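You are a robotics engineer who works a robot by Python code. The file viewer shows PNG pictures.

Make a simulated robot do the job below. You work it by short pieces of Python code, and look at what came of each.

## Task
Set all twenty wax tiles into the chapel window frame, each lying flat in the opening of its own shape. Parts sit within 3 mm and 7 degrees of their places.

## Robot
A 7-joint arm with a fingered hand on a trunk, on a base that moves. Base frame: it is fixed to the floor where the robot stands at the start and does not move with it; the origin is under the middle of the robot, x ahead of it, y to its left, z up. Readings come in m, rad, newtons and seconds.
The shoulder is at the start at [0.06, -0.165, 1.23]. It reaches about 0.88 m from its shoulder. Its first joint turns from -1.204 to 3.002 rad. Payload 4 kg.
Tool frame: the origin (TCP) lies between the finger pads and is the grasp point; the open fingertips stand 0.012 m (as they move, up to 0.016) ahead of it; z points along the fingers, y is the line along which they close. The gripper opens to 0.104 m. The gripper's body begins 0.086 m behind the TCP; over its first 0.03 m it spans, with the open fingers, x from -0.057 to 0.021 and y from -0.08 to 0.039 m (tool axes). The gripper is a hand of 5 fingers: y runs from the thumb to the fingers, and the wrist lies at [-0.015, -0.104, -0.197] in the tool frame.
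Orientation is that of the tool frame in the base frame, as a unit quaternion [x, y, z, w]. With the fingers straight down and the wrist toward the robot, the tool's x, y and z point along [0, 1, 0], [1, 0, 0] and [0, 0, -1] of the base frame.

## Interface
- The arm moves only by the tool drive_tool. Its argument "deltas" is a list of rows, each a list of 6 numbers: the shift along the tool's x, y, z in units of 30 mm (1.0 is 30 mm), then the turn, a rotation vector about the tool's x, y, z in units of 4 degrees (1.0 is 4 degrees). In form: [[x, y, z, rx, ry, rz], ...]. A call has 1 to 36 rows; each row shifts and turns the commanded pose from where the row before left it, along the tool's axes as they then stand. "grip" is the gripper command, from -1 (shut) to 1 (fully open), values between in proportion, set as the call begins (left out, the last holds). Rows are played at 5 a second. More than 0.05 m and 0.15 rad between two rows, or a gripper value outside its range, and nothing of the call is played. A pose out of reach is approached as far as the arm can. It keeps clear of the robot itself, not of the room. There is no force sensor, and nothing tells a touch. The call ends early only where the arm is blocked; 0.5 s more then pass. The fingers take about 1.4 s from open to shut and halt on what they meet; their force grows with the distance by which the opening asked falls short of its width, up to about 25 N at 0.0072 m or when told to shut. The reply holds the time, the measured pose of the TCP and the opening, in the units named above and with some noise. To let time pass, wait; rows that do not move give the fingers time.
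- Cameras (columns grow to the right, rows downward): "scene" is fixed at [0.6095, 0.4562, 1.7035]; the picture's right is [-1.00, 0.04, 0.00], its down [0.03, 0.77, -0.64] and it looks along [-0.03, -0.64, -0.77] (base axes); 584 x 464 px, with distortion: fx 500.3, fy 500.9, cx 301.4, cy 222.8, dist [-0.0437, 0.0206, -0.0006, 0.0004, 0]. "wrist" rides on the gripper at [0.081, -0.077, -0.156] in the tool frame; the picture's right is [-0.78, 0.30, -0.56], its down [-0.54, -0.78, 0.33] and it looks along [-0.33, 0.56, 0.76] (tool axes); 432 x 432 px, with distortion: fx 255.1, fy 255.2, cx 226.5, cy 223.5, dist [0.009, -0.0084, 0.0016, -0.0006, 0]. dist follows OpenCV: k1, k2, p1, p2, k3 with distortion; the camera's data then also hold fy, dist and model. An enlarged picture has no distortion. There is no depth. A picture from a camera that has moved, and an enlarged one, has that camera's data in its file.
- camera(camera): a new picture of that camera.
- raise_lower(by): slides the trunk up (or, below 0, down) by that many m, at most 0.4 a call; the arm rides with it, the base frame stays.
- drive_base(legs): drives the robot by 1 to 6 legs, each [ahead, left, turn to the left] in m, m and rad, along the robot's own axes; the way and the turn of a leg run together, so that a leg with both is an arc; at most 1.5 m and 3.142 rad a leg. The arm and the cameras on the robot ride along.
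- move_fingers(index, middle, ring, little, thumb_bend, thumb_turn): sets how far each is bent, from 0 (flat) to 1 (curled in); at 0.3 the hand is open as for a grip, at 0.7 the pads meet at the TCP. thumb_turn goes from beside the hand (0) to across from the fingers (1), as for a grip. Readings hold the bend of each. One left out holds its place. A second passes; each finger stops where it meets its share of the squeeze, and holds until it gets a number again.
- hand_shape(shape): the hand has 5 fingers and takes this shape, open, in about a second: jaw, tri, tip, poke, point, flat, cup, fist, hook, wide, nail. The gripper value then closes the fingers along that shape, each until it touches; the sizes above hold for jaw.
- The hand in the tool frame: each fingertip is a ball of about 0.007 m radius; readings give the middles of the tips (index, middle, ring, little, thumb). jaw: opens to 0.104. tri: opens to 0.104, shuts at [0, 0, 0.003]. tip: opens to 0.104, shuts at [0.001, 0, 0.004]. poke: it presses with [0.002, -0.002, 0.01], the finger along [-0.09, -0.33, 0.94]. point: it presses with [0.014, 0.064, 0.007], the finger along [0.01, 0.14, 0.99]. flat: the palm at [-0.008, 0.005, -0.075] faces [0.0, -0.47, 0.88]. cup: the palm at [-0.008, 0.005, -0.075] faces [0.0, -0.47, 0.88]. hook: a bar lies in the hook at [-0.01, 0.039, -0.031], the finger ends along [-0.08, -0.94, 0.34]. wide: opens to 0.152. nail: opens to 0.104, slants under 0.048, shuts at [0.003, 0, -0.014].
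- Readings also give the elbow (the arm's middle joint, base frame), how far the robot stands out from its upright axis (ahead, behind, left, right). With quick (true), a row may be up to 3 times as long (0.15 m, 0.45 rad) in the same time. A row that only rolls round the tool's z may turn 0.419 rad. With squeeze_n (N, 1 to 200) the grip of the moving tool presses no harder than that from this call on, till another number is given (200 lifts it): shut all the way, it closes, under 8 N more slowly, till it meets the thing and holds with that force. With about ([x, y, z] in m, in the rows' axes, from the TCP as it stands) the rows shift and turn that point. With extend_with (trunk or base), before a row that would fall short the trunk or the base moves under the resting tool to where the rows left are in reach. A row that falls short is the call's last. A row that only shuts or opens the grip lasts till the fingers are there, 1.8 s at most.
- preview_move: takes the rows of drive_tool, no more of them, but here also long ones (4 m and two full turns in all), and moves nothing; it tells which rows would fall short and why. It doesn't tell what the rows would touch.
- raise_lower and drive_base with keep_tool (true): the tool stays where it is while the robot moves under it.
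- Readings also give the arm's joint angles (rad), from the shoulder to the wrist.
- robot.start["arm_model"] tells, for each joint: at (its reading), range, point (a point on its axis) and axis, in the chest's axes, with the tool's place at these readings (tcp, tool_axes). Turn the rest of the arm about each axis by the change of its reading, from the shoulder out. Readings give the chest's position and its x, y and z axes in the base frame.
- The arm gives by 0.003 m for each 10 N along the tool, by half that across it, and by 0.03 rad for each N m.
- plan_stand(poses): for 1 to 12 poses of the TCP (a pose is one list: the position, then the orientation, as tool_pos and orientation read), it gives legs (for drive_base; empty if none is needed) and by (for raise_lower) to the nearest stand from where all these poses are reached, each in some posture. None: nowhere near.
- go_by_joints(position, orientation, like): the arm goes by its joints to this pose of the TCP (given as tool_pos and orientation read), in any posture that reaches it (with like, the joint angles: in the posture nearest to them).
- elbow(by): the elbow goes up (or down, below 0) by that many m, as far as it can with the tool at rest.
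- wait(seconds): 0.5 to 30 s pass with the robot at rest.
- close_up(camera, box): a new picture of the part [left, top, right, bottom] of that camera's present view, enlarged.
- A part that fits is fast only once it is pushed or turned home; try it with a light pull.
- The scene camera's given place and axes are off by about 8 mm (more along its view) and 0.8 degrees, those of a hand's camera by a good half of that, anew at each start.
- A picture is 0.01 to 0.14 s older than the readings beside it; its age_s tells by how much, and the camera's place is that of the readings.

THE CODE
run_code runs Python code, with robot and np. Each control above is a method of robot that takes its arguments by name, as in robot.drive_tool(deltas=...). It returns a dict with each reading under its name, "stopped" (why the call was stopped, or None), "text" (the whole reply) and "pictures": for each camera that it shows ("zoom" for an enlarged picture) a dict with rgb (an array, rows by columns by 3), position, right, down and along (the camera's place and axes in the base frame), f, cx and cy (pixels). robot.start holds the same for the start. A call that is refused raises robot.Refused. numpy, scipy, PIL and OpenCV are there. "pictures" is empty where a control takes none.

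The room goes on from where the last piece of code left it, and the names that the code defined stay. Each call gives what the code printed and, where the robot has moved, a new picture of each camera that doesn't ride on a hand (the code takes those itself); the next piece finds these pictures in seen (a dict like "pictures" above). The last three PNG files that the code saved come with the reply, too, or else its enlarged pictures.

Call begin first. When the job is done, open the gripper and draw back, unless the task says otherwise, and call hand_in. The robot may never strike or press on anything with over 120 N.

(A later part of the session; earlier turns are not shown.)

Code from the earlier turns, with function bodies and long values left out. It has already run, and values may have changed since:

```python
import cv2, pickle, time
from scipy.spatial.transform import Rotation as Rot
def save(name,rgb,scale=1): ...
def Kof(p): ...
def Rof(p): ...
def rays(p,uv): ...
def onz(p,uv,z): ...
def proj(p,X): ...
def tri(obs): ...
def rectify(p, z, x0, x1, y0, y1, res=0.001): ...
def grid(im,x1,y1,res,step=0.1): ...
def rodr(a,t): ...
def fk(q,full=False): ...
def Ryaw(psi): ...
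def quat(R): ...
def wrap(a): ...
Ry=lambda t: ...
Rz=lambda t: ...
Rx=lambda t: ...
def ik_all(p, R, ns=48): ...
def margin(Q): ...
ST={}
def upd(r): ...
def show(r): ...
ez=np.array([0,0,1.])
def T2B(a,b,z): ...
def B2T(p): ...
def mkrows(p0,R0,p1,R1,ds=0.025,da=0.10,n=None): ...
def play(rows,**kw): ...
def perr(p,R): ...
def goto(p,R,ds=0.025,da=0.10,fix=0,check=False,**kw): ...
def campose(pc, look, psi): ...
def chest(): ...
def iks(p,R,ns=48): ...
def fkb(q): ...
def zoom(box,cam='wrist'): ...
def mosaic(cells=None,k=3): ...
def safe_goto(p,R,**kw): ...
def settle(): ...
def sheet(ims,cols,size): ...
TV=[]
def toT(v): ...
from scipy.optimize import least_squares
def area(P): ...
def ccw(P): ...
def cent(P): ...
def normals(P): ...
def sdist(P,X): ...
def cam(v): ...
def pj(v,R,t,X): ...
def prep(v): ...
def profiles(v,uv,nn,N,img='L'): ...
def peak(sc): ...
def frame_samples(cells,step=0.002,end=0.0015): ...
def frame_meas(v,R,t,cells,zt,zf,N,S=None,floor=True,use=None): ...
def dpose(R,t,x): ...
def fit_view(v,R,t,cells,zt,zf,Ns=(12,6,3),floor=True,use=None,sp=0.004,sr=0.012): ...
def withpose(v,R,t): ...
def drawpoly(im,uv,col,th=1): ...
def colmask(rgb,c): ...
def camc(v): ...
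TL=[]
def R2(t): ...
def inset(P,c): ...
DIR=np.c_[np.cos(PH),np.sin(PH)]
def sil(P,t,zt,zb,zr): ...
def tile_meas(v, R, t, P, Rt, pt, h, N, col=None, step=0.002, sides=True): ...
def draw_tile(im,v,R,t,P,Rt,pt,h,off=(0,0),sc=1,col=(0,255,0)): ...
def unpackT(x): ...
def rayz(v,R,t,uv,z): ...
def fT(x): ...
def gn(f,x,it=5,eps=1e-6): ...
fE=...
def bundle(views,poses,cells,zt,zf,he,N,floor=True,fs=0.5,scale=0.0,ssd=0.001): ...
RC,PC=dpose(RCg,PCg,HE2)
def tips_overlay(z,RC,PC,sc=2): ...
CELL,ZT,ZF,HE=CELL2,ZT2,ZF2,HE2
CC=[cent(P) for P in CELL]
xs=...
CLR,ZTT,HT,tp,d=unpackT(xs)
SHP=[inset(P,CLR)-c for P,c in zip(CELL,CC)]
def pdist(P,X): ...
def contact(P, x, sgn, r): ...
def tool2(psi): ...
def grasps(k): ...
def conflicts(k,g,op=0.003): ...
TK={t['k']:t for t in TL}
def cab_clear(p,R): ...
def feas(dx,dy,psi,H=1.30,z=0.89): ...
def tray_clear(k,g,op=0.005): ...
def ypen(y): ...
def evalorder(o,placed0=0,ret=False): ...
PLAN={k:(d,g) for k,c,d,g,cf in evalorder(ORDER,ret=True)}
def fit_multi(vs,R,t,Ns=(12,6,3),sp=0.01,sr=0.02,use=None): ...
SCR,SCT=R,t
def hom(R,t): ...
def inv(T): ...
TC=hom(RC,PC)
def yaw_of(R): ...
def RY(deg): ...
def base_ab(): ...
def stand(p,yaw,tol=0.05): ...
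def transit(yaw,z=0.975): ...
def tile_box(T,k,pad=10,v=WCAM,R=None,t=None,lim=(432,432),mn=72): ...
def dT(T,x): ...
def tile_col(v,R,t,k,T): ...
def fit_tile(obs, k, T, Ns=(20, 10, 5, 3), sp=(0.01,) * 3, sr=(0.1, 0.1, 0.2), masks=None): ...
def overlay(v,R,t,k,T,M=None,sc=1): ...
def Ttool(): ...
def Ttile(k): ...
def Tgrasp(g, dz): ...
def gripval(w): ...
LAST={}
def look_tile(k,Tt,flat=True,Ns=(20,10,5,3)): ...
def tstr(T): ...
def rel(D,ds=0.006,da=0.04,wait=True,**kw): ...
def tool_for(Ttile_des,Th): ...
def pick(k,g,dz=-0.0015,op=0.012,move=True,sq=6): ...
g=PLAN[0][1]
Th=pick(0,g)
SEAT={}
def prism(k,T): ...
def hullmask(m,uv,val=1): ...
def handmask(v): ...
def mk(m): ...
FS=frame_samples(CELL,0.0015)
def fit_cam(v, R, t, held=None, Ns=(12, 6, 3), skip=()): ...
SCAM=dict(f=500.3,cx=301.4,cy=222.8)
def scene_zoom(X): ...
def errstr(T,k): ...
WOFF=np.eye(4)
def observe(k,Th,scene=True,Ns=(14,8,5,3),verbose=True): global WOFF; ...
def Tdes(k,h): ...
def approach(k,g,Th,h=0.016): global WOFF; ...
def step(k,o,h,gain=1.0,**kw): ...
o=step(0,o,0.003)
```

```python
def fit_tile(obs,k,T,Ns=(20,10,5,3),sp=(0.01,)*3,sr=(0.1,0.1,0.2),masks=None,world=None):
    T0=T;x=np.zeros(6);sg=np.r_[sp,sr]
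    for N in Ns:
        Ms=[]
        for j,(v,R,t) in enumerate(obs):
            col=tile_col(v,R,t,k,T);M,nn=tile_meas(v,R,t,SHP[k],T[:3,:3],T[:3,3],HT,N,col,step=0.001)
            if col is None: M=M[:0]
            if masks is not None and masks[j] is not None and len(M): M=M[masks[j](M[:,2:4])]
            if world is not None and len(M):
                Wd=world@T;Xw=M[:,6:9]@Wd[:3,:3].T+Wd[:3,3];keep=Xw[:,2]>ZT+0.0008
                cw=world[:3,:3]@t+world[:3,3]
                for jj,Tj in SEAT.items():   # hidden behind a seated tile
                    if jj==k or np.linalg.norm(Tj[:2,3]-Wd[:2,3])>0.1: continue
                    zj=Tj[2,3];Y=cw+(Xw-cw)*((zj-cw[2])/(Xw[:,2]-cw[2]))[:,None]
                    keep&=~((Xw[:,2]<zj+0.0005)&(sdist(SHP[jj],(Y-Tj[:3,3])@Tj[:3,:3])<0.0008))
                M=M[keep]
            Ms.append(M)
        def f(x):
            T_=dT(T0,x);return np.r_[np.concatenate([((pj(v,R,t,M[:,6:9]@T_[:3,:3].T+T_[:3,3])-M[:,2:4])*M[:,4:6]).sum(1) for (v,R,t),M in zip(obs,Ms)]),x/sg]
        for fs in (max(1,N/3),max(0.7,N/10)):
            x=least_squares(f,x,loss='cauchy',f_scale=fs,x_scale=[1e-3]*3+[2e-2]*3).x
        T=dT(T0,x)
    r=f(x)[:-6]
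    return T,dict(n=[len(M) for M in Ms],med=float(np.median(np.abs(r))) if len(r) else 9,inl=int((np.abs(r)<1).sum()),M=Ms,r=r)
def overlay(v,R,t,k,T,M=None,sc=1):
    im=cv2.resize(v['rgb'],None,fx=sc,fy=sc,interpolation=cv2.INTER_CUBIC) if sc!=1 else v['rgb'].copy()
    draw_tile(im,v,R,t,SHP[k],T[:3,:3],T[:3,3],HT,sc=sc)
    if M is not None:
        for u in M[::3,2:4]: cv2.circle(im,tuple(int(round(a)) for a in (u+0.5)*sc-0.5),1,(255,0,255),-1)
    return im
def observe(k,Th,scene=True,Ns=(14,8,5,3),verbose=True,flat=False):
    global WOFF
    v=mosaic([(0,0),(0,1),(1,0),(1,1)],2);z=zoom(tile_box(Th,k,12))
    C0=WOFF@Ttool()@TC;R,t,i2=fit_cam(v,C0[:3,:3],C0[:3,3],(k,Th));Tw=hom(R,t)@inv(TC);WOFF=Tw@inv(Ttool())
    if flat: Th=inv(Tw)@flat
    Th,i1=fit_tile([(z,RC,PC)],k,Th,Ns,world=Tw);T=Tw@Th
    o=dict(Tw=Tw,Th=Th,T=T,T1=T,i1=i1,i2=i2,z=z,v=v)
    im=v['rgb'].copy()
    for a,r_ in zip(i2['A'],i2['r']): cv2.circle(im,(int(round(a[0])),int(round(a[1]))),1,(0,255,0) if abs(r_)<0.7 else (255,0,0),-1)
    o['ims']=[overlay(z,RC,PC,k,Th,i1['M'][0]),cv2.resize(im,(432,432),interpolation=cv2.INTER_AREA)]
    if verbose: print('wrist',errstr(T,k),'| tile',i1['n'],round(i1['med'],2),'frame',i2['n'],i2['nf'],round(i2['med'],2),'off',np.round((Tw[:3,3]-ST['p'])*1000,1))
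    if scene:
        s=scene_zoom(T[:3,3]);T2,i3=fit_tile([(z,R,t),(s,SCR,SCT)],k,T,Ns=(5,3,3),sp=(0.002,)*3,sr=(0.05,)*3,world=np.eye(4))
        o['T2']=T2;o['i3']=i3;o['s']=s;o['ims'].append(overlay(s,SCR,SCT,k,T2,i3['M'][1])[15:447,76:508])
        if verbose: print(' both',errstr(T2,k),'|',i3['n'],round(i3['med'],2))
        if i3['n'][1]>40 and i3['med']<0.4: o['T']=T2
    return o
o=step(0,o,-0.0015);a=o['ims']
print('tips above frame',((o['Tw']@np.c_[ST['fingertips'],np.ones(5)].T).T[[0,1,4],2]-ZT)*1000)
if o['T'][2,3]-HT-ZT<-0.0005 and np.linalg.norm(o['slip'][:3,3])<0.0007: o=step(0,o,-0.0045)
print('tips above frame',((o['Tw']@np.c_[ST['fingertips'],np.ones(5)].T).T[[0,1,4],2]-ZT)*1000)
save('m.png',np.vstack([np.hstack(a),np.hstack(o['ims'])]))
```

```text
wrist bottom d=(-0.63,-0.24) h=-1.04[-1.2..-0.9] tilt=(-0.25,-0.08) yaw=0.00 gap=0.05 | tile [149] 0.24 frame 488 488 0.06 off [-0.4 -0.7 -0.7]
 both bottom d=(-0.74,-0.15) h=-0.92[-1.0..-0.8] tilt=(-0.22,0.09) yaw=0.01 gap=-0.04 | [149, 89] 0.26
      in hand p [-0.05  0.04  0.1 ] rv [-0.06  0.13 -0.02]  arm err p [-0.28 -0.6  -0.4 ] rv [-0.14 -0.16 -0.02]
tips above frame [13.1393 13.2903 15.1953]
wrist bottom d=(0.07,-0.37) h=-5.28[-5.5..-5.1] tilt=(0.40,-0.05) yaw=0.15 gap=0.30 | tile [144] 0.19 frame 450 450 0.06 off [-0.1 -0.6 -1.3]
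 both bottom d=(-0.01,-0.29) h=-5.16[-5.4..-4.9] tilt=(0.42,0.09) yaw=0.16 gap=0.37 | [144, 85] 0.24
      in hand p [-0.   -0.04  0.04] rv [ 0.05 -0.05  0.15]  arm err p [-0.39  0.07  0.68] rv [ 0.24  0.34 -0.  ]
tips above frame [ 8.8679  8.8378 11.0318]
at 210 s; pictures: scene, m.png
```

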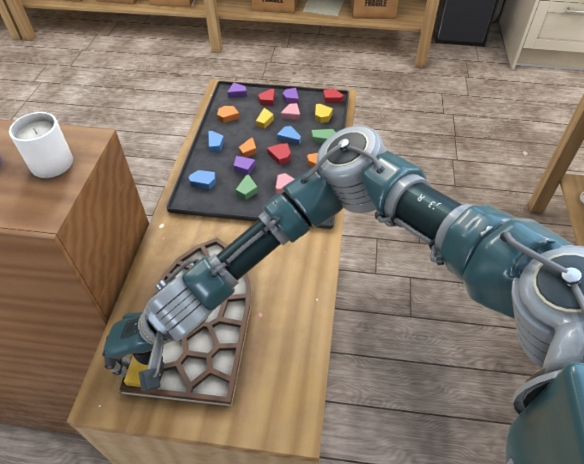

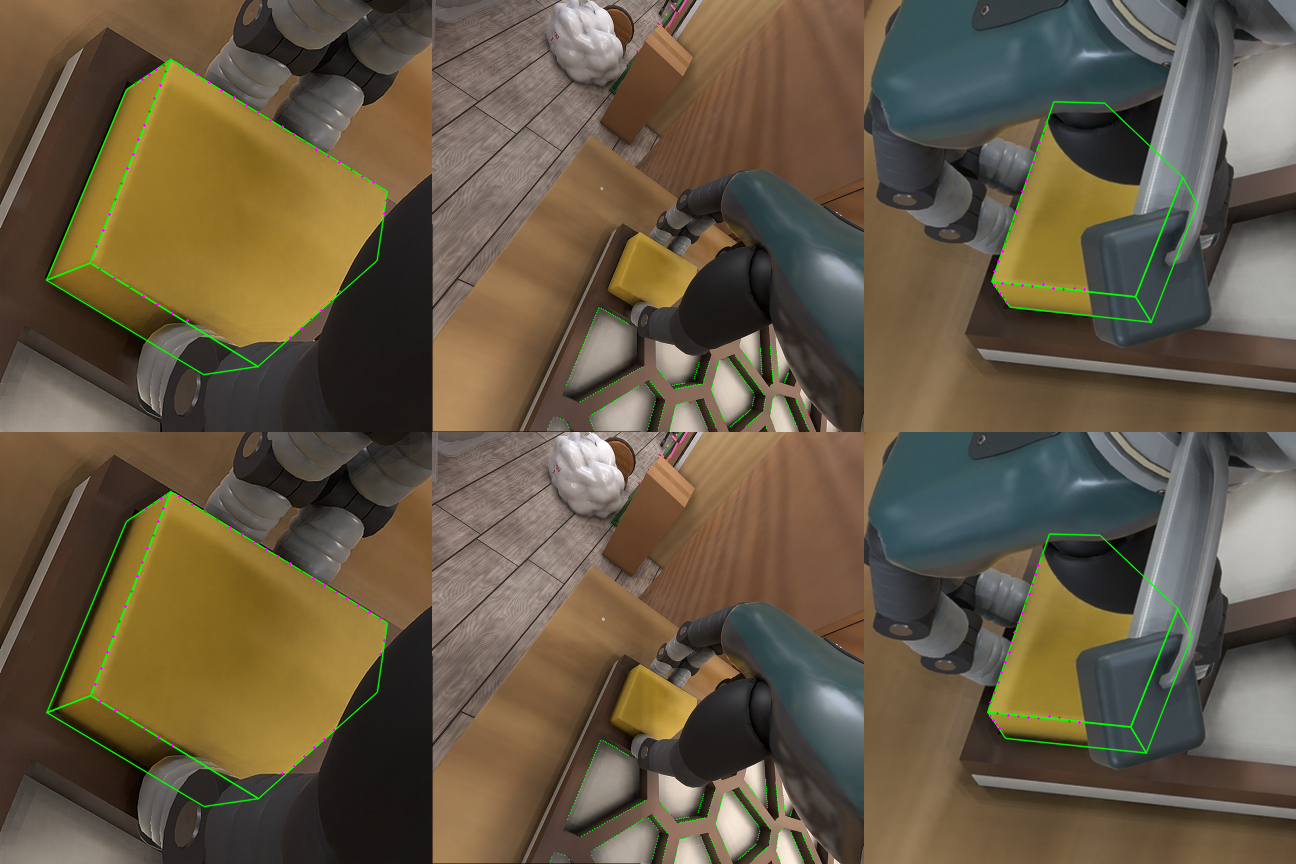

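```python
def release(k,g,o,op=0.008):
    upd(robot.drive_tool(deltas=[[0]*6],grip=gripval(g['w']+op)));settle()
    rel(hom(o['Tw'][:3,:3].T@o['Tw'][:3,:3],o['Tw'][:3,:3].T@[0,0,0.03]),ds=0.005)
    return verify(k)
def verify(k):
    global WOFF
    Td=Tdes(k,ZF-ZT);SEAT.pop(k,None);Th=inv(WOFF@Ttool())@Td
    o=observe(k,Th,Ns=(16,8,5,3))
    T=o['T'];h=T[2,3]-HT-ZF;tilt=np.degrees(np.arccos(min(1,T[2,2])))
    o['ok']=abs(h)<0.001 and tilt<1.5 and o['i1']['med']<0.45 and o['i1']['inl']>60
    print('SEATED' if o['ok'] else 'NOT SEATED',k,'above floor %.2f tilt %.2f'%(h*1000,tilt))
    if o['ok']:
        SEAT[k]=T
    return o
o=release(0,g,o)
save('m.png',np.hstack(o['ims']))
```

```text
wrist bottom d=(-3.18,2.86) h=-5.11[-7.4..-2.9] tilt=(-1.21,4.44) yaw=-0.34 gap=-3.09 | tile [156] 0.12 frame 666 666 0.06 off [-0.  -0.9 -1.9]
 both bottom d=(-2.50,2.10) h=-6.34[-8.6..-4.5] tilt=(-2.07,3.60) yaw=-0.50 gap=-2.32 | [157, 105] 0.6
NOT SEATED 0 above floor 5.69 tilt 4.61
at 214 s; pictures: scene, m.png
```

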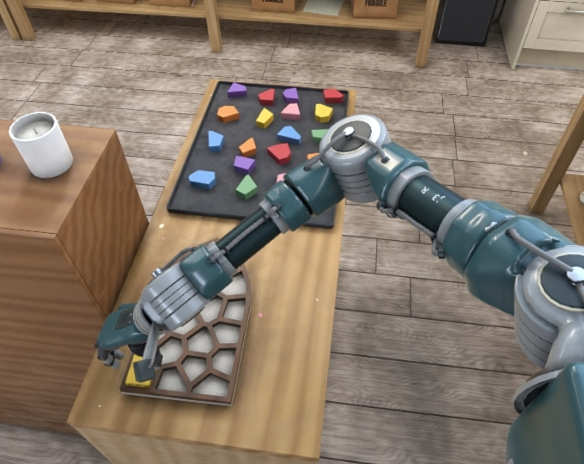

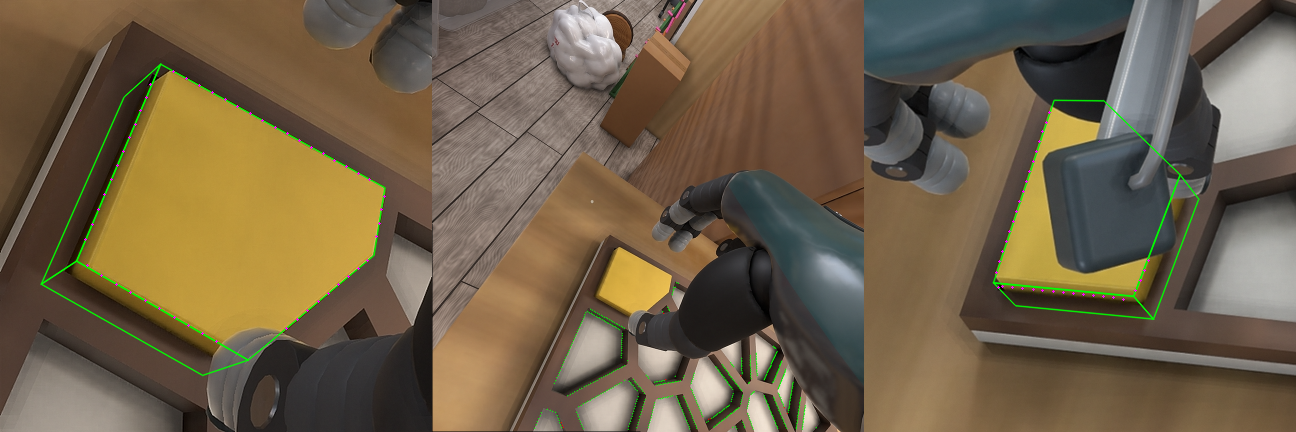

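```python
def observe(k,Th,scene=True,Ns=(14,8,5,3),verbose=True,flat=None):
    global WOFF
    v=mosaic([(0,0),(0,1),(1,0),(1,1)],2);z=zoom(tile_box(Th,k,12))
    C0=WOFF@Ttool()@TC;R,t,i2=fit_cam(v,C0[:3,:3],C0[:3,3],(k,Th));Tw=hom(R,t)@inv(TC);WOFF=Tw@inv(Ttool())
    if flat is not None: Th=inv(Tw)@flat
    Th,i1=fit_tile([(z,RC,PC)],k,Th,Ns,world=Tw);T=Tw@Th
    o=dict(Tw=Tw,Th=Th,T=T,T1=T,i1=i1,i2=i2,z=z,v=v)
    im=v['rgb'].copy()
    for a,r_ in zip(i2['A'],i2['r']): cv2.circle(im,(int(round(a[0])),int(round(a[1]))),1,(0,255,0) if abs(r_)<0.7 else (255,0,0),-1)
    o['ims']=[overlay(z,RC,PC,k,Th,i1['M'][0]),cv2.resize(im,(432,432),interpolation=cv2.INTER_AREA)]
    txt='wrist '+errstr(T,k)+' | tile %s %.2f frame %d/%d %.2f'%(i1['n'][0],i1['med'],i2['n'],i2['nf'],i2['med'])
    if scene:
        s=scene_zoom(T[:3,3]);T2,i3=fit_tile([(z,R,t),(s,SCR,SCT)],k,T,Ns=(4,3,3),sp=(0.002,)*3,sr=(0.05,)*3,world=np.eye(4))
        o['T2']=T2;o['i3']=i3;o['s']=s;o['ims'].append(overlay(s,SCR,SCT,k,T2,i3['M'][1])[15:447,76:508])
        txt+=' | scene %d %.2f diff %s'%(i3['n'][1],i3['med'],np.round((T2[:3,3]-T[:3,3])*1000,1))
        if i3['n'][1]>40 and i3['med']<0.4: o['T']=T2
    if verbose: print(txt)
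    return o
def verify(k):
    Td=Tdes(k,ZF-ZT);SEAT.pop(k,None);Th=inv(WOFF@Ttool())@Td
    o=observe(k,Th,Ns=(5,4,3,3),flat=Td)
    T=o['T'];h=T[2,3]-HT-ZF;tilt=np.degrees(np.arccos(min(1,T[2,2])))
    o['ok']=abs(h)<0.001 and tilt<1.5 and o['i1']['med']<0.45 and o['i1']['inl']>60
    print('SEATED' if o['ok'] else 'NOT SEATED',k,'above floor %.2f tilt %.2f'%(h*1000,tilt))
    if o['ok']: SEAT[k]=T
    return o
o=verify(0)
save('m.png',np.hstack(o['ims']))
```

```text
wrist bottom d=(-0.38,-0.36) h=-10.52[-10.6..-10.4] tilt=(-0.07,0.15) yaw=0.65 gap=-0.03 | tile 163 0.08 frame 666/666 0.06 | scene 104 0.10 diff [ 0.  -0.  -0.1]
SEATED 0 above floor 0.22 tilt 0.27
at 214 s; pictures: m.png
```

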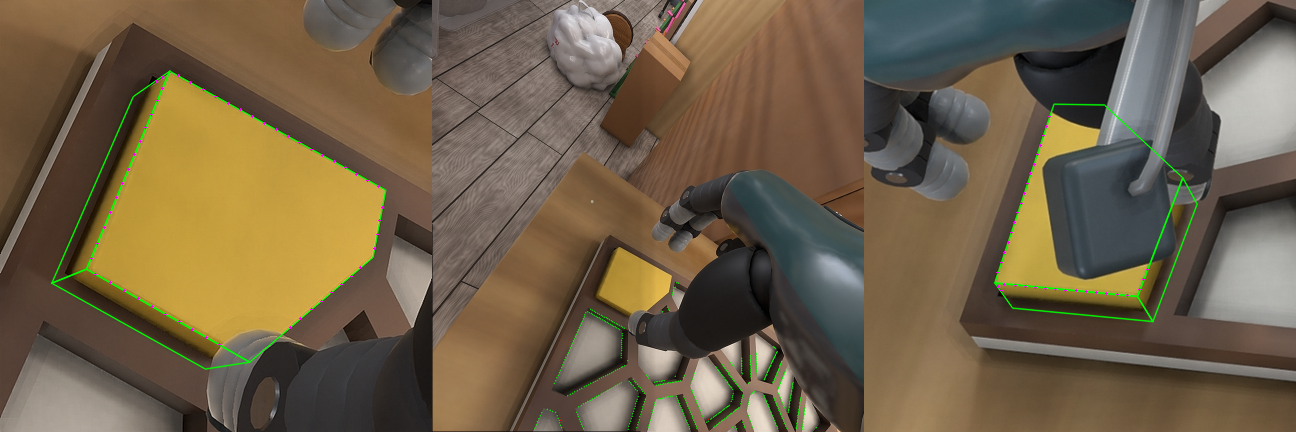

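```python
def safe_goto(p,R,**kw):
    p=np.array(p);rv=Rot.from_matrix(ST['R'].T@R).as_rotvec()
    cl=min(cab_clear(ST['p']+(p-ST['p'])*f,ST['R']@Rot.from_rotvec(rv*f).as_matrix()) for f in np.linspace(0.05,1,20))
    if cl<0.006: print('NOT moved: cabinet',cl);return None
    rows=mkrows(ST['p'],ST['R'],p,R,0.025,0.1)
    if len(rows)>36: rows=mkrows(ST['p'],ST['R'],p,R,n=36)
    t=robot.preview_move(deltas=rows)['text']
    if not t.startswith('every row'):
        print('NOT moved:',t.split('\n')[0]);return None
    r=goto(p,R,**kw)
    return None if r['stopped'] else r
def step(k,o,h,**kw):
    D=inv(o['Tw'])@Tdes(k,h)@inv(o['T'])@o['Tw']
    assert np.linalg.norm(D[:3,3])<0.02 and np.linalg.norm(Rot.from_matrix(D[:3,:3]).as_rotvec())<0.2
    r=rel(D,ds=0.003,da=0.02);assert not r['stopped']
    o2=observe(k,o['Th'],Ns=(8,5,3,3),**kw);o2['slip']=inv(o['Th'])@o2['Th'];LAST['o']=o2
    assert o2['i1']['med']<0.5 and o2['i2']['med']<0.35 and o2['i2']['n']>80,'poor fit'
    return o2
def state(k,o):
    T=o['T'];B=prism(k,T)[len(SHP[k]):]
    return -sdist(CELL[k],B).max(),B[:,2].min()-ZT,B[:,2].max()-ZT,np.degrees(np.arccos(min(1,T[2,2])))
def maxdepth(k,o):
    Tw=Tdes(k,0)@inv(o['Th']);F=np.array(ST['fingertips'])[[0,1,4]];lim=[]
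    for f,sg,r in zip(F,(1,1,-1),(0.007,0.007,0.0075)):
        for op in (0,0.002):
            c=Tw[:3,:3]@(f+[0,sg*op,0])+Tw[:3,3];zmin=ZT+r+0.0012
            for j,Tj in SEAT.items():
                d=max(0,pdist(SHP[j],(c-Tj[:3,3])@Tj[:3,:3])[0]+0.0005)
                if d<r: zmin=max(zmin,Tj[2,3]+np.sqrt(r*r-d*d))
            lim.append(c[2]-zmin)
    return min(lim)
def insert(k,g,o):
    LAST['o']=o
    o=step(k,o,0.006);md=maxdepth(k,o);print('max depth %.1f'%(md*1000))
    for attempt in range(4):
        for it in range(7):
            o=step(k,o,0.0018);gap,h0,h1,tl=state(k,o)
            if gap>(0.00025 if it<4 else 0.0001) and tl<1.2: break
        o=step(k,o,-min(0.0018,max(md,0.0012)));gap,h0,h1,tl=state(k,o)
        if h1>-0.0006 and gap>0.0001 and tl<1.2: o=step(k,o,-min(0.0022,max(md,0.0016)));gap,h0,h1,tl=state(k,o)
        if h1<-0.0006 and tl<2: break
        print('not in; again')
    else: raise RuntimeError('does not go in')
    if md>0.0025:
        o=step(k,o,-min(md,0.006));gap,h0,h1,tl=state(k,o);assert h1<-0.0012 and tl<2.5,'stuck'
    ims=o['ims'];o=release(k,g,o);LAST['o']=o
    save('m.png',np.hstack([ims[0],ims[2],o['ims'][0],o['ims'][2]])[::1]);return o
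k=15;g=PLAN[k][1]
Th=pick(k,g)
```

```text
seen vs map p [-1.35 -0.11 -1.39] rv [-0.08 -1.57  0.39] [227] 0.12
left p [0.43 0.25 0.12] rv [-0.12 -0.33 -0.13] 0
closing p [-1.07  1.81  0.26] rv [ 0.65 -0.28 -0.41] [196] 0.17 w 0.0402 0.0465
tip z [-5.3 -5.6 -4.6] dist [6.1 6.2 4.5]
lifted p [-0.19  0.26 -0.06] rv [ 0.11 -0.67 -0.01] [195] 0.2
at 232 s; pictures: scene, m.png
```

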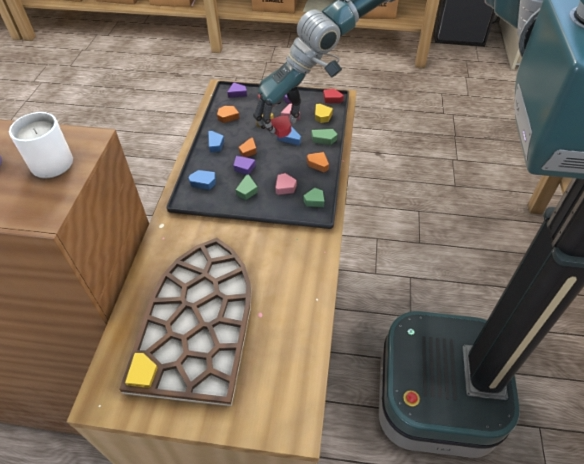

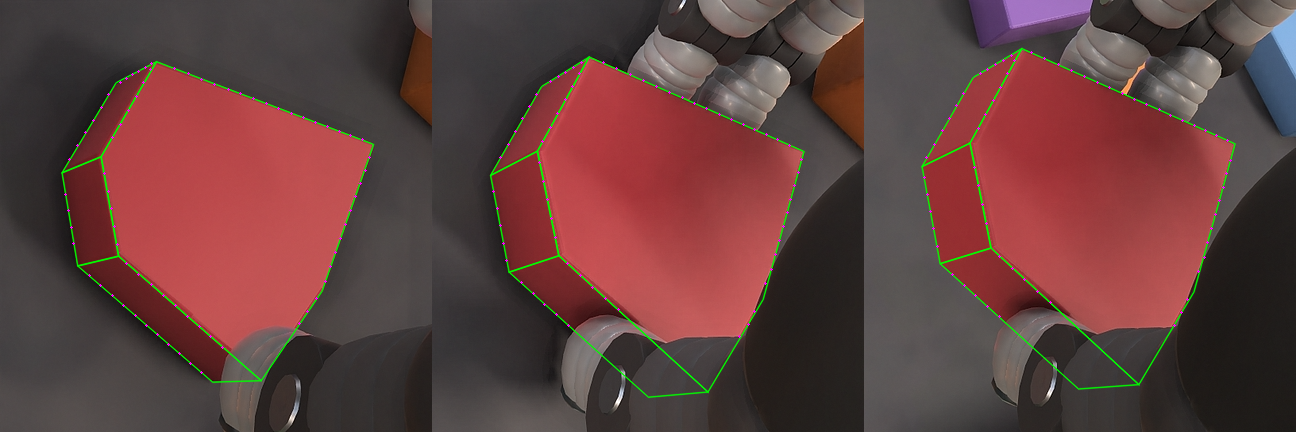

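```python
o=approach(k,g,Th);print(ST['joint angles']);o=insert(k,g,o)
```

```text
goto err [-0.0026 -0.      0.0044] [ 0.0011  0.0062 -0.0008] 08, 0.934, -1.517, 1.89, 0.716, -1.73, 2.072]
elbow: [0.2952, -0.6257, 1.2256]
joints allow a turn about the tool's z of: [1.222, -4.538]
trunk travel left (down, up): [-0.797, 0.113]
robot x, y, heading: [0.1093, -0.1577, -0.169]
stands out: [0.563, 0.24, 0.24, 0.498]
chest position: [0.1115, -0.1646, 1.3025]
chest axes: [[0.9851, -0.172, -0.0026], [0.172, 0.9851, 0.0029], [0.0021, -0.0033, 1.0]]
wrist bottom d=(-0.25,-2.29) h=16.28[15.9..16.5] tilt=(0.53,-0.22) yaw=-0.15 gap=-1.32 | tile 178 0.27 frame 1124/1124 0.08 | scene 114 0.32 diff [0.1 0.3 0.7]
[1.122, 0.864, -1.529, 1.714, 0.653, -1.595, 2.061]
wrist bottom d=(-0.86,-0.70) h=5.98[5.5..6.5] tilt=(-0.96,-0.22) yaw=0.98 gap=-0.54 | tile 179 0.28 frame 1095/1095 0.08 | scene 89 0.22 diff [0.1 0.3 0.5]
max depth 4.5
wrist bottom d=(-0.27,-0.99) h=0.31[-0.3..0.8] tilt=(-1.20,-0.51) yaw=-1.15 gap=-0.57 | tile 151 0.29 frame 1080/1080 0.07 | scene 97 0.31 diff [0.2 0.5 0.9]
wrist bottom d=(0.39,-1.22) h=0.12[-0.4..0.8] tilt=(-1.00,0.49) yaw=-0.41 gap=-0.77 | tile 141 0.22 frame 1089/1089 0.08 | scene 98 0.35 diff [0.4 1.  1.8]
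wrist bottom d=(-1.17,-0.85) h=-0.24[-0.6..0.3] tilt=(-0.75,0.37) yaw=-0.34 gap=-0.86 | tile 138 0.21 frame 1079/1079 0.08 | scene 64 0.29 diff [0.3 0.8 1.2]
wrist bottom d=(-0.89,-1.99) h=-0.05[-0.8..0.9] tilt=(-1.52,0.49) yaw=0.92 gap=-1.15 | tile 143 0.28 frame 1092/1092 0.08 | scene 98 0.31 diff [0.4 1.1 1.9]
wrist bottom d=(-0.47,-1.17) h=0.31[-0.6..1.5] tilt=(-1.81,0.59) yaw=-1.69 gap=-0.86 | tile 144 0.22 frame 1100/1100 0.08 | scene 93 0.34 diff [0.4 1.1 1.9]
wrist bottom d=(0.70,-0.08) h=1.69[1.7..1.7] tilt=(-0.07,0.02) yaw=-0.18 gap=-0.04 | tile 183 0.29 frame 1097/1097 0.08 | scene 98 0.33 diff [0.2 0.4 0.8]
wrist bottom d=(-1.11,-2.03) h=-0.54[-1.4..0.6] tilt=(-1.79,0.59) yaw=-0.51 gap=-1.18 | tile 145 0.25 frame 1095/1095 0.08 | scene 91 0.30 diff [0.4 0.9 1.6]
wrist bottom d=(0.59,-0.48) h=-1.93[-2.7..-0.9] tilt=(0.16,-1.89) yaw=-0.02 gap=-0.04 | tile 147 0.21 frame 1085/1085 0.08 | scene 37 0.23 diff [0.3 0.7 1.2]
wrist bottom d=(-0.79,-0.81) h=-4.89[-5.9..-3.8] tilt=(-1.19,1.62) yaw=-0.35 gap=-0.47 | tile 143 0.26 frame 1102/1102 0.08 | scene 57 0.28 diff [0.5 1.3 2.2]
wrist bottom d=(-0.94,0.13) h=-11.11[-11.2..-10.9] tilt=(-0.26,0.10) yaw=0.10 gap=-0.32 | tile 145 0.08 frame 1201/1201 0.07 | scene 112 0.23 diff [0.2 0.4 0.8]
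SEATED 15 above floor 0.51 tilt 0.30
at 255 s; pictures: scene, m.png
```

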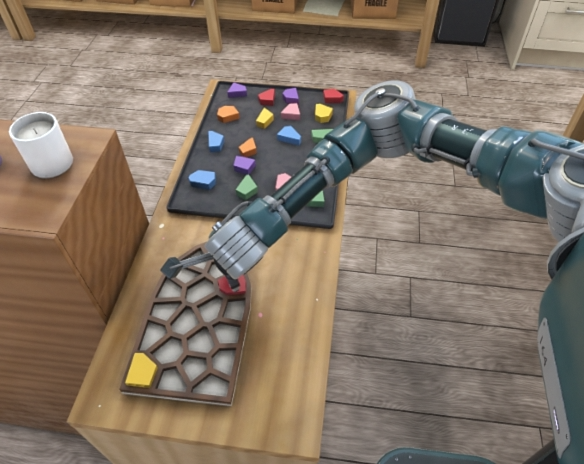

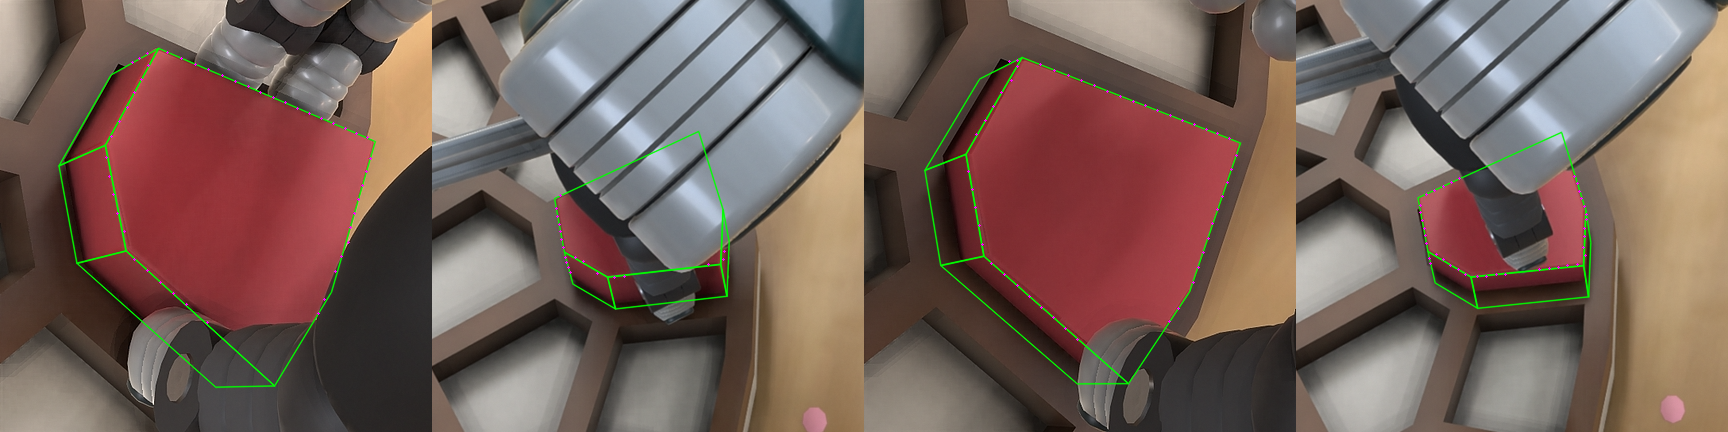

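```python
z=o['z'];T=o['T'];Th_=inv(o['Tw'])@T
def edge_profiles(v,R,t,k,T,W=0.0016):
    prep(v);P=SHP[k];n,L=normals(P);tc=(inv(T)@np.r_[t,1])[:3];out=[]
    for e in range(len(P)):
        if L[e]<0.012: continue
        vis=(tc[:2]-P[e])@n[e]>0
        for zz in ((0,-HT) if vis else (0,)):
            s=np.linspace(0.15,0.85,25)[:,None];X=np.c_[P[e]*(1-s)+P[(e+1)%len(P)]*s,np.full(25,zz)];tg=np.r_[(P[(e+1)%len(P)]-P[e])/L[e],0]
            w=np.cross(tg,tc-X[12]);w/=np.linalg.norm(w);w*=np.sign(w@(X[12]-[0,0,0])) 
            o_=np.linspace(-W,W,17);pr=[]
            for a in o_:
                uv=pj(v,R,t,(X+a*w)@T[:3,:3].T+T[:3,3]).astype(np.float32);pr.append(np.median(cv2.remap(v['rgb'].astype(np.float32),uv[None,:,0],uv[None,:,1],cv2.INTER_CUBIC)[0],0))
            out.append((e,bool(vis),zz,np.round(np.degrees(np.arctan2(w[2],w[:2]@n[e]))),np.array(pr)))
    return out
for e,vis,zz,an,pr in edge_profiles(z,RC,PC,15,Th_):
    if zz==0: print(e,vis,an,np.round(pr[:,0]).astype(int))
c=pj(z,RC,PC,prism(15,Th_)[:len(SHP[15])]);
z6=zoom(list(np.array(tile_box(Th_,15,0))[:2]+[-3,10])+list(np.array(tile_box(Th_,15,0))[:2]+[47,60]))
save('m.png',np.hstack([cv2.resize(z6['rgb'],(700,700),interpolation=cv2.INTER_CUBIC),cv2.resize(overlay(z6,RC,PC,15,Th_),(700,700),interpolation=cv2.INTER_CUBIC)]))
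```

```text
0 True -20.0 [134 134 135 137 131 122 120 124 110 103  99  98  96  96  94  92  90]
1 False 26.0 [60 45 45 45 44 44 44 44 46 45 44 46 48 49 50 45 44]
2 False 31.0 [171 171 172 172 172 172 173 166 132  86  81  79  80  80  81  84  85]
3 False 22.0 [154 155 154 154 155 156 157 139 120  87  77  76  77  77  78  80  85]
4 True -16.0 [157 158 159 161 161 143 133 135 118 108 101  97  95  93  90  88  83]
5 True -25.0 [132 133 135 137 133 131 134 130 116 107 104 103 102 101 100  99  98]
at 255 s; pictures: m.png
```

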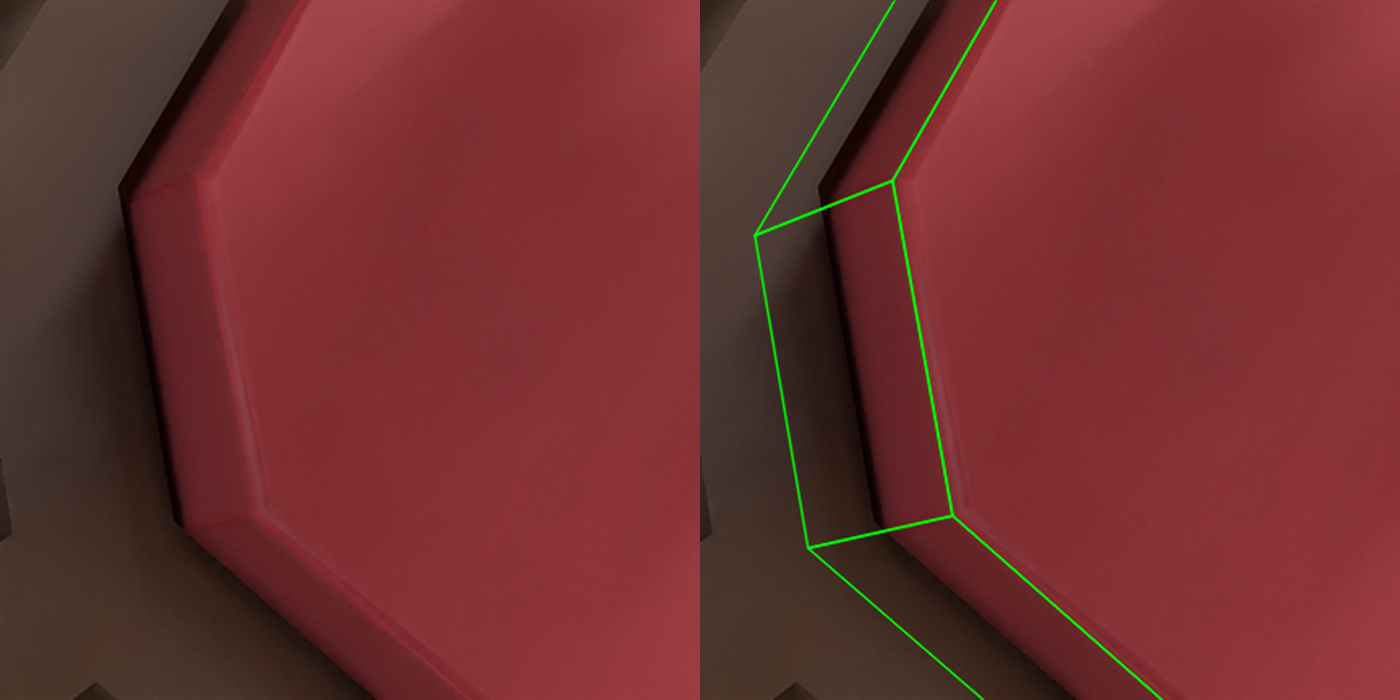

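```python
def tile_meas(v,R,t,P,Rt,pt,h,N,col=None,step=0.002,sides=True,wallmax=None):
    prep(v);n,L=normals(P);tc=Rt.T@(t-pt);vis=((tc[:2]-P)*n).sum(1)>0
    Xs=[];Ts=[];Os=[];K=[]
    for e in range(len(P)):
        e2=(e+1)%len(P);m=int((L[e]-0.003)/step)
        tg=np.r_[(P[e2]-P[e])/L[e],0]
        for s in (0.0015+(np.arange(m)+0.5)/max(m,1)*(L[e]-0.003))/L[e]:
            x=P[e]*(1-s)+P[e2]*s
            Xs.append(np.r_[x,0]);Ts.append(tg);Os.append(np.r_[n[e],0]);K.append((1 if vis[e] else 0,e))
            if vis[e] and sides: Xs.append(np.r_[x,-h]);Ts.append(tg);Os.append(np.r_[n[e],0]);K.append((2,e))
        if sides and vis[e]!=vis[e-1]:
            ca=np.clip(n[e]@n[e-1],-1,1);bis=(n[e]+n[e-1])/np.linalg.norm(n[e]+n[e-1]);pull=0.0005*(1/np.cos(np.arccos(ca)/2)-1)
            for z in np.arange(0.002,h-0.001,step): Xs.append(np.r_[P[e]-pull*bis,-z]);Ts.append(ez);Os.append(np.r_[bis,0]);K.append((3,e))
    Xl=np.array(Xs);K=np.array(K);X=Xl@Rt.T+pt;tg=np.array(Ts)@Rt.T
    uv=pj(v,R,t,X);d=pj(v,R,t,X+1e-4*tg)-uv;d/=np.linalg.norm(d,axis=1)[:,None];nn=np.c_[d[:,1],-d[:,0]]
    c0=pj(v,R,t,pt[None]);nn*=np.sign(((uv-c0)*nn).sum(1))[:,None]
    ppm=v['f']/((pt-t)@R)[2]*0.001
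    hv=h if wallmax is None else min(h,wallmax)
    wpx=np.abs(((pj(v,R,t,(Xl*[1,1,0])@Rt.T+pt)-pj(v,R,t,(Xl*[1,1,0]-[0,0,hv])@Rt.T+pt))*nn).sum(1))
    M=N+4;pr,ok=profiles(v,uv,nn,M,'F')
    GL=(pr[:,2:]-pr[:,:-2])[:,3:-3]
    if col is None:
        q=pj(v,R,t,np.c_[P*0.5,np.zeros(len(P))]@Rt.T+pt).astype(np.float32);col=np.median(cv2.remap(v['F'],q[None,:,0],q[None,:,1],cv2.INTER_LINEAR)[0],0)
    cu=col/np.linalg.norm(col);inner=K[:,0]==1;off=np.arange(-N,N+1)
    sc0=np.linalg.norm(GL,axis=2);sc=sc0*np.exp(-0.5*(off/(1.5*N))**2)
    def like(a):
        a=a/np.linalg.norm(a,axis=-1,keepdims=True).clip(1e-6);return np.linalg.norm(a-cu,axis=-1)
    sat=np.linalg.norm(cu-cu.mean());lk=like(pr);tol=max(0.07,0.45*sat)
    ins=lk[:,1:2*N+2]<tol;outs=lk[:,7:2*N+8];br=np.linalg.norm(pr,axis=2)
    g=np.where(inner[:,None],ins&(outs<1.5*tol)&(off[None]<0.55*wpx[:,None]),ins&((outs>0.6*tol)|(br[:,7:2*N+8]<0.7*br[:,1:2*N+2])))
    gs=cv2.dilate(g.astype(np.uint8),np.ones((1,3)))>0
    s,b,k=peak(sc*gs)
    # near edges: take the outer line of the bevel
    dk=np.arange(2*N+1)[None]-k[:,None];lm=np.zeros_like(g);lm[:,1:-1]=(sc0[:,1:-1]>=sc0[:,:-2])&(sc0[:,1:-1]>sc0[:,2:])
    cand=lm&g&(dk>=2)&(dk<=1.1*ppm)&(sc0>0.4*sc0[np.arange(len(k)),k][:,None])&(sc0>6)&inner[:,None]
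    has=cand.any(1)
    if has.any():
        k2=np.argmax(cand*sc0,1);s2,b2,k2=peak(sc0*(np.abs(np.arange(2*N+1)[None]-k2[:,None])<=1));s=np.where(has,s2,s);k=np.where(has,k2,k)
    ok&=b>np.where(inner,9,12);ok&=g[np.arange(len(k)),k]
    ok&=~inner|(wpx>max(5,N*0.7))
    ok&=(k>1)&(k<2*N-1)|(N<4)
    m=uv+nn*(s-N)[:,None]
    return np.c_[K,m,nn,Xl,np.array(Os)[:,:2]][ok],len(ok)
xs_old=xs.copy();xs3=xs.copy()
TLo=pickle.load(open('model0.pk','rb'))[4]
for it,N in enumerate((3,3)):
    c0,zt,h0,tp,d=unpackT(xs3);CP=[dpose(*camc(v),d[i]) for i,v in enumerate(TV)];MS=[]
    for i,t in enumerate(TL):
        for q in t['d']:
            M,nn=tile_meas(TV[q['v']],*CP[q['v']],inset(CELL[t['k']],c0)-CC[t['k']],Rz(tp[i,2]),np.r_[tp[i,:2],zt],h0,N);MS.append((i,q['v'],M,nn))
    K=np.concatenate([M[:,0] for _,_,M,_ in MS])
    for _ in range(3):
        wts=np.isin(K,(0,2))/np.sqrt(1+(fE(xs3,True)/0.5)**2);xs3,r,J=gn(fE,xs3,1)
    rr=fE(xs3,True);print(xs3[:3]*1000,[(kk,np.round(np.percentile(rr[K==kk],[10,25,50,75,90]),2)) for kk in range(4)])
an=[]
c0,zt,h0,tp,d=unpackT(xs3)
for i,vi,M,_ in MS:
    tc=Rz(tp[i,2]).T@(CP[vi][1]-np.r_[tp[i,:2],zt]);dd=tc-M[:,6:9];an.append(np.degrees(np.arctan2(np.abs((dd[:,:2]*M[:,9:11]).sum(1)),dd[:,2])))
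an=np.concatenate(an)
for kk in (0,2): print(kk,[(a,round(float(np.median(rr[(K==kk)&(an>a)&(an<=a+8)])),2)) for a in range(0,48,8) if ((K==kk)&(an>a)&(an<=a+8)).sum()>10])
save('m.png',np.zeros((8,8,3),np.uint8))
```

```text
[  0.6356 885.273   18.5165] [(0, array([-0.18, -0.08, -0.01,  0.07,  0.13])), (1, array([0.04, 0.23, 0.4 , 0.6 , 0.79])), (2, array([-0.16, -0.07,  0.01,  0.1 ,  0.22])), (3, array([-0.66, -0.35,  0.02,  0.26,  0.72]))]
[  0.63   885.2708  18.4713] [(0, array([-0.17, -0.08, -0.  ,  0.07,  0.13])), (1, array([0.04, 0.21, 0.41, 0.66, 0.87])), (2, array([-0.15, -0.07,  0.01,  0.09,  0.2 ])), (3, array([-0.64, -0.3 ,  0.02,  0.26,  0.73]))]
0 [(0, -0.05), (8, 0.0), (16, 0.06), (24, 0.04), (32, -0.01), (40, -0.08)]
2 [(0, 0.03), (8, 0.02), (16, -0.0), (24, -0.01), (32, -0.07), (40, 0.08)]
at 255 s; pictures: m.png
```

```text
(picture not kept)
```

```python
CLR=0.00065;HT=0.01855;ZTT=0.8853;SHP=[inset(P,CLR)-c for P,c in zip(CELL,CC)]
KW=np.array([1,0.35,1,0.5])
def fit_tile(obs,k,T,Ns=(20,10,5,3),sp=(0.01,)*3,sr=(0.1,0.1,0.2),masks=None,world=None,Tp=None):
    T0=T if Tp is None else Tp;D=inv(T0)@T;x=np.r_[D[:3,3],Rot.from_matrix(D[:3,:3]).as_rotvec()];sg=np.r_[sp,sr]
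    for N in Ns:
        Ms=[]
        for j,(v,R,t) in enumerate(obs):
            wm=None if world is None else max(0.002,(world@T)[2,3]-ZT)
            col=tile_col(v,R,t,k,T);M,nn=tile_meas(v,R,t,SHP[k],T[:3,:3],T[:3,3],HT,N,col,step=0.001,wallmax=wm)
            if col is None: M=M[:0]
            if masks is not None and masks[j] is not None and len(M): M=M[masks[j](M[:,2:4])]
            if world is not None and len(M):
                Wd=world@T;Xw=M[:,6:9]@Wd[:3,:3].T+Wd[:3,3];keep=Xw[:,2]>ZT-0.0001
                cw=world[:3,:3]@t+world[:3,3]
                for jj,Tj in SEAT.items():
                    if jj==k or np.linalg.norm(Tj[:2,3]-Wd[:2,3])>0.1: continue
                    zj=Tj[2,3];Y=cw+(Xw-cw)*((zj-cw[2])/(Xw[:,2]-cw[2]))[:,None]
                    keep&=~((Xw[:,2]<zj+0.0005)&(sdist(SHP[jj],(Y-Tj[:3,3])@Tj[:3,:3])<0.0008))
                M=M[keep]
            M[:,6:8]-=M[:,9:11]*0.0001*(M[:,0:1]==1);Ms.append(M)
        kw=KW[np.concatenate([M[:,0] for M in Ms]).astype(int)]
        if N>6: kw=np.maximum(kw,0.7)
        def f(x):
            T_=dT(T0,x);return np.concatenate([((pj(v,R,t,M[:,6:9]@T_[:3,:3].T+T_[:3,3])-M[:,2:4])*M[:,4:6]).sum(1) for (v,R,t),M in zip(obs,Ms)])
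        for fs in [max(1,N/2)]*3+[max(1,N/4)]*3+[max(0.7,N/10)]*4:
            r=f(x);w=kw/np.sqrt(1+(r/fs)**2);J=np.array([(f(x+1e-6*e)-r)/1e-6 for e in np.eye(6)]).T*w[:,None]
            x=x-np.linalg.solve(J.T@J+np.diag(1/sg**2),J.T@(r*w)+x/sg**2)
        T=dT(T0,x)
    r=f(x)
    return T,dict(n=[len(M) for M in Ms],med=float(np.median(np.abs(r))) if len(r) else 9,inl=int((np.abs(r)<1).sum()),M=Ms,r=r)
def observe(k,Th,scene=True,Ns=(14,8,5,3),verbose=True,flat=None,sp=0.003,sr=0.08):
    global WOFF
    v=mosaic([(0,0),(0,1),(1,0),(1,1)],2);z=zoom(tile_box(Th,k,12))
    C0=WOFF@Ttool()@TC;R,t,i2=fit_cam(v,C0[:3,:3],C0[:3,3],(k,Th));Tw=hom(R,t)@inv(TC);WOFF=Tw@inv(Ttool())
    if flat is not None: Th=inv(Tw)@flat
    Tp=Th;hmz=mk(handmask_tight(z))
    Th,i1=fit_tile([(z,RC,PC)],k,Th,Ns,world=Tw,sp=(sp,)*3,sr=(sr,)*3,masks=[hmz]);T=Tw@Th
    o=dict(Tw=Tw,Th=Th,T=T,T1=T,i1=i1,i2=i2,z=z,v=v)
    im=v['rgb'].copy()
    for a,r_ in zip(i2['A'],i2['r']): cv2.circle(im,(int(round(a[0])),int(round(a[1]))),1,(0,255,0) if abs(r_)<0.7 else (255,0,0),-1)
    o['ims']=[overlay(z,RC,PC,k,Th,i1['M'][0]),cv2.resize(im,(432,432),interpolation=cv2.INTER_AREA)]
    txt=' | tile %s %.2f fr %d/%d %.2f'%(i1['n'][0],i1['med'],i2['n'],i2['nf'],i2['med'])
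    if scene:
        s=scene_zoom(T[:3,3]);T2,i3=fit_tile([(z,R,t),(s,SCR,SCT)],k,T,Ns=(4,3,3),sp=(sp,)*3,sr=(sr,)*3,world=np.eye(4),Tp=Tw@Tp,masks=[hmz,None])
        o['T2']=T2;o['i3']=i3;o['s']=s;o['ims'].append(overlay(s,SCR,SCT,k,T2,i3['M'][1])[15:447,76:508])
        txt+=' sc %d %.2f dz %.1f'%(i3['n'][1],i3['med'],(T2[2,3]-T[2,3])*1000)
        if i3['n'][1]>25 and i3['med']<0.4: o['T']=T2;o['Th']=inv(Tw)@T2
    o['txt']=errstr(o['T'],k)+txt
    if verbose: print(o['txt'])
    return o
def handmask_tight(v):
    m=np.zeros(v['rgb'].shape[:2],np.uint8);a=v['f']/255.1
    to=lambda uv:(np.array(uv,float)-[226.5,223.5])*a+[v['cx'],v['cy']]
    cv2.fillPoly(m,[np.round(to([(432,240),(300,246),(278,254),(262,270),(250,292),(248,330),(300,432),(432,432)])).astype(np.int32)],1)
    return m
ARM=[]
def step(k,o,h,gain=1.0,rgain=0.8,**kw):
    # correction about the tile's middle
    E=Tdes(k,h)@inv(o['T']);c=o['T'][:3,3]-o['T'][:3,2]*HT;dc=(E[:3,:3]@c+E[:3,3]-c)*[gain,gain,1]
    Rr=Rot.from_rotvec(Rot.from_matrix(E[:3,:3]).as_rotvec()*rgain).as_matrix();E=hom(Rr,c+dc-Rr@c)
    D=inv(o['Tw'])@E@o['Tw']
    assert np.linalg.norm(D[:3,3])<0.02 and np.linalg.norm(Rot.from_matrix(D[:3,:3]).as_rotvec())<0.2
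    r=rel(D,ds=0.003,da=0.02);assert not r['stopped']
    o2=observe(k,o['Th'],Ns=(8,5,3,3),sp=0.0006,sr=0.03,verbose=False,**kw);o2['slip']=inv(o['Th'])@o2['Th'];LAST['o']=o2
    A=inv(o['Tw']@D)@o2['Tw'];ARM.append((k,D,A,np.array(ST['joint angles'])))
    m=lambda T:'%.1f/%.1f'%(np.linalg.norm(T[:3,3])*1000,np.degrees(np.linalg.norm(Rot.from_matrix(T[:3,:3]).as_rotvec())))
    print(o2['txt'],'slip',m(o2['slip']),'arm',m(A))
    assert o2['i1']['med']<0.5 and o2['i2']['med']<0.35 and o2['i2']['n']>80,'poor fit'
    return o2
def verify(k):
    Td=Tdes(k,ZF-ZT+0.0005);SEAT.pop(k,None);Th=inv(WOFF@Ttool())@Td
    o=observe(k,Th,Ns=(5,4,3,3),flat=Td,sp=0.002,sr=0.04)
    T=o['T'];h=T[2,3]-HT-ZF-0.0005;tilt=np.degrees(np.arccos(min(1,T[2,2])))
    o['ok']=abs(h)<0.001 and tilt<1.5 and o['i1']['med']<0.45 and o['i1']['inl']>60
    print('SEATED' if o['ok'] else 'NOT SEATED',k,'above floor %.2f tilt %.2f'%(h*1000,tilt))
    if o['ok']: SEAT[k]=T
    return o
o=verify(15)
k=12;g=PLAN[k][1]
Th=pick(k,g)
```

```text
bottom d=(-0.67,0.58) h=-10.22[-10.3..-10.1] tilt=(-0.12,0.16) yaw=0.05 gap=-0.05 | tile 148 0.09 fr 1198/1198 0.07 sc 101 0.22 dz 0.3
SEATED 15 above floor 0.14 tilt 0.20
seen vs map p [-0.48 -0.38  0.66] rv [-0.07 -0.09 -0.07] [204] 0.13
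left p [0.35 0.32 0.39] rv [0.04 0.01 0.03] 1
closing p [-1.05  0.38  0.01] rv [ 0.03  0.19 -0.11] [173] 0.2 w 0.0318 0.0358
tip z [-6.4 -5.6 -4.1] dist [6.4 6.2 4.9]
lifted p [-0.09  0.11  0.22] rv [0.53 0.21 0.01] [165] 0.16
at 277 s; pictures: scene, m.png
```

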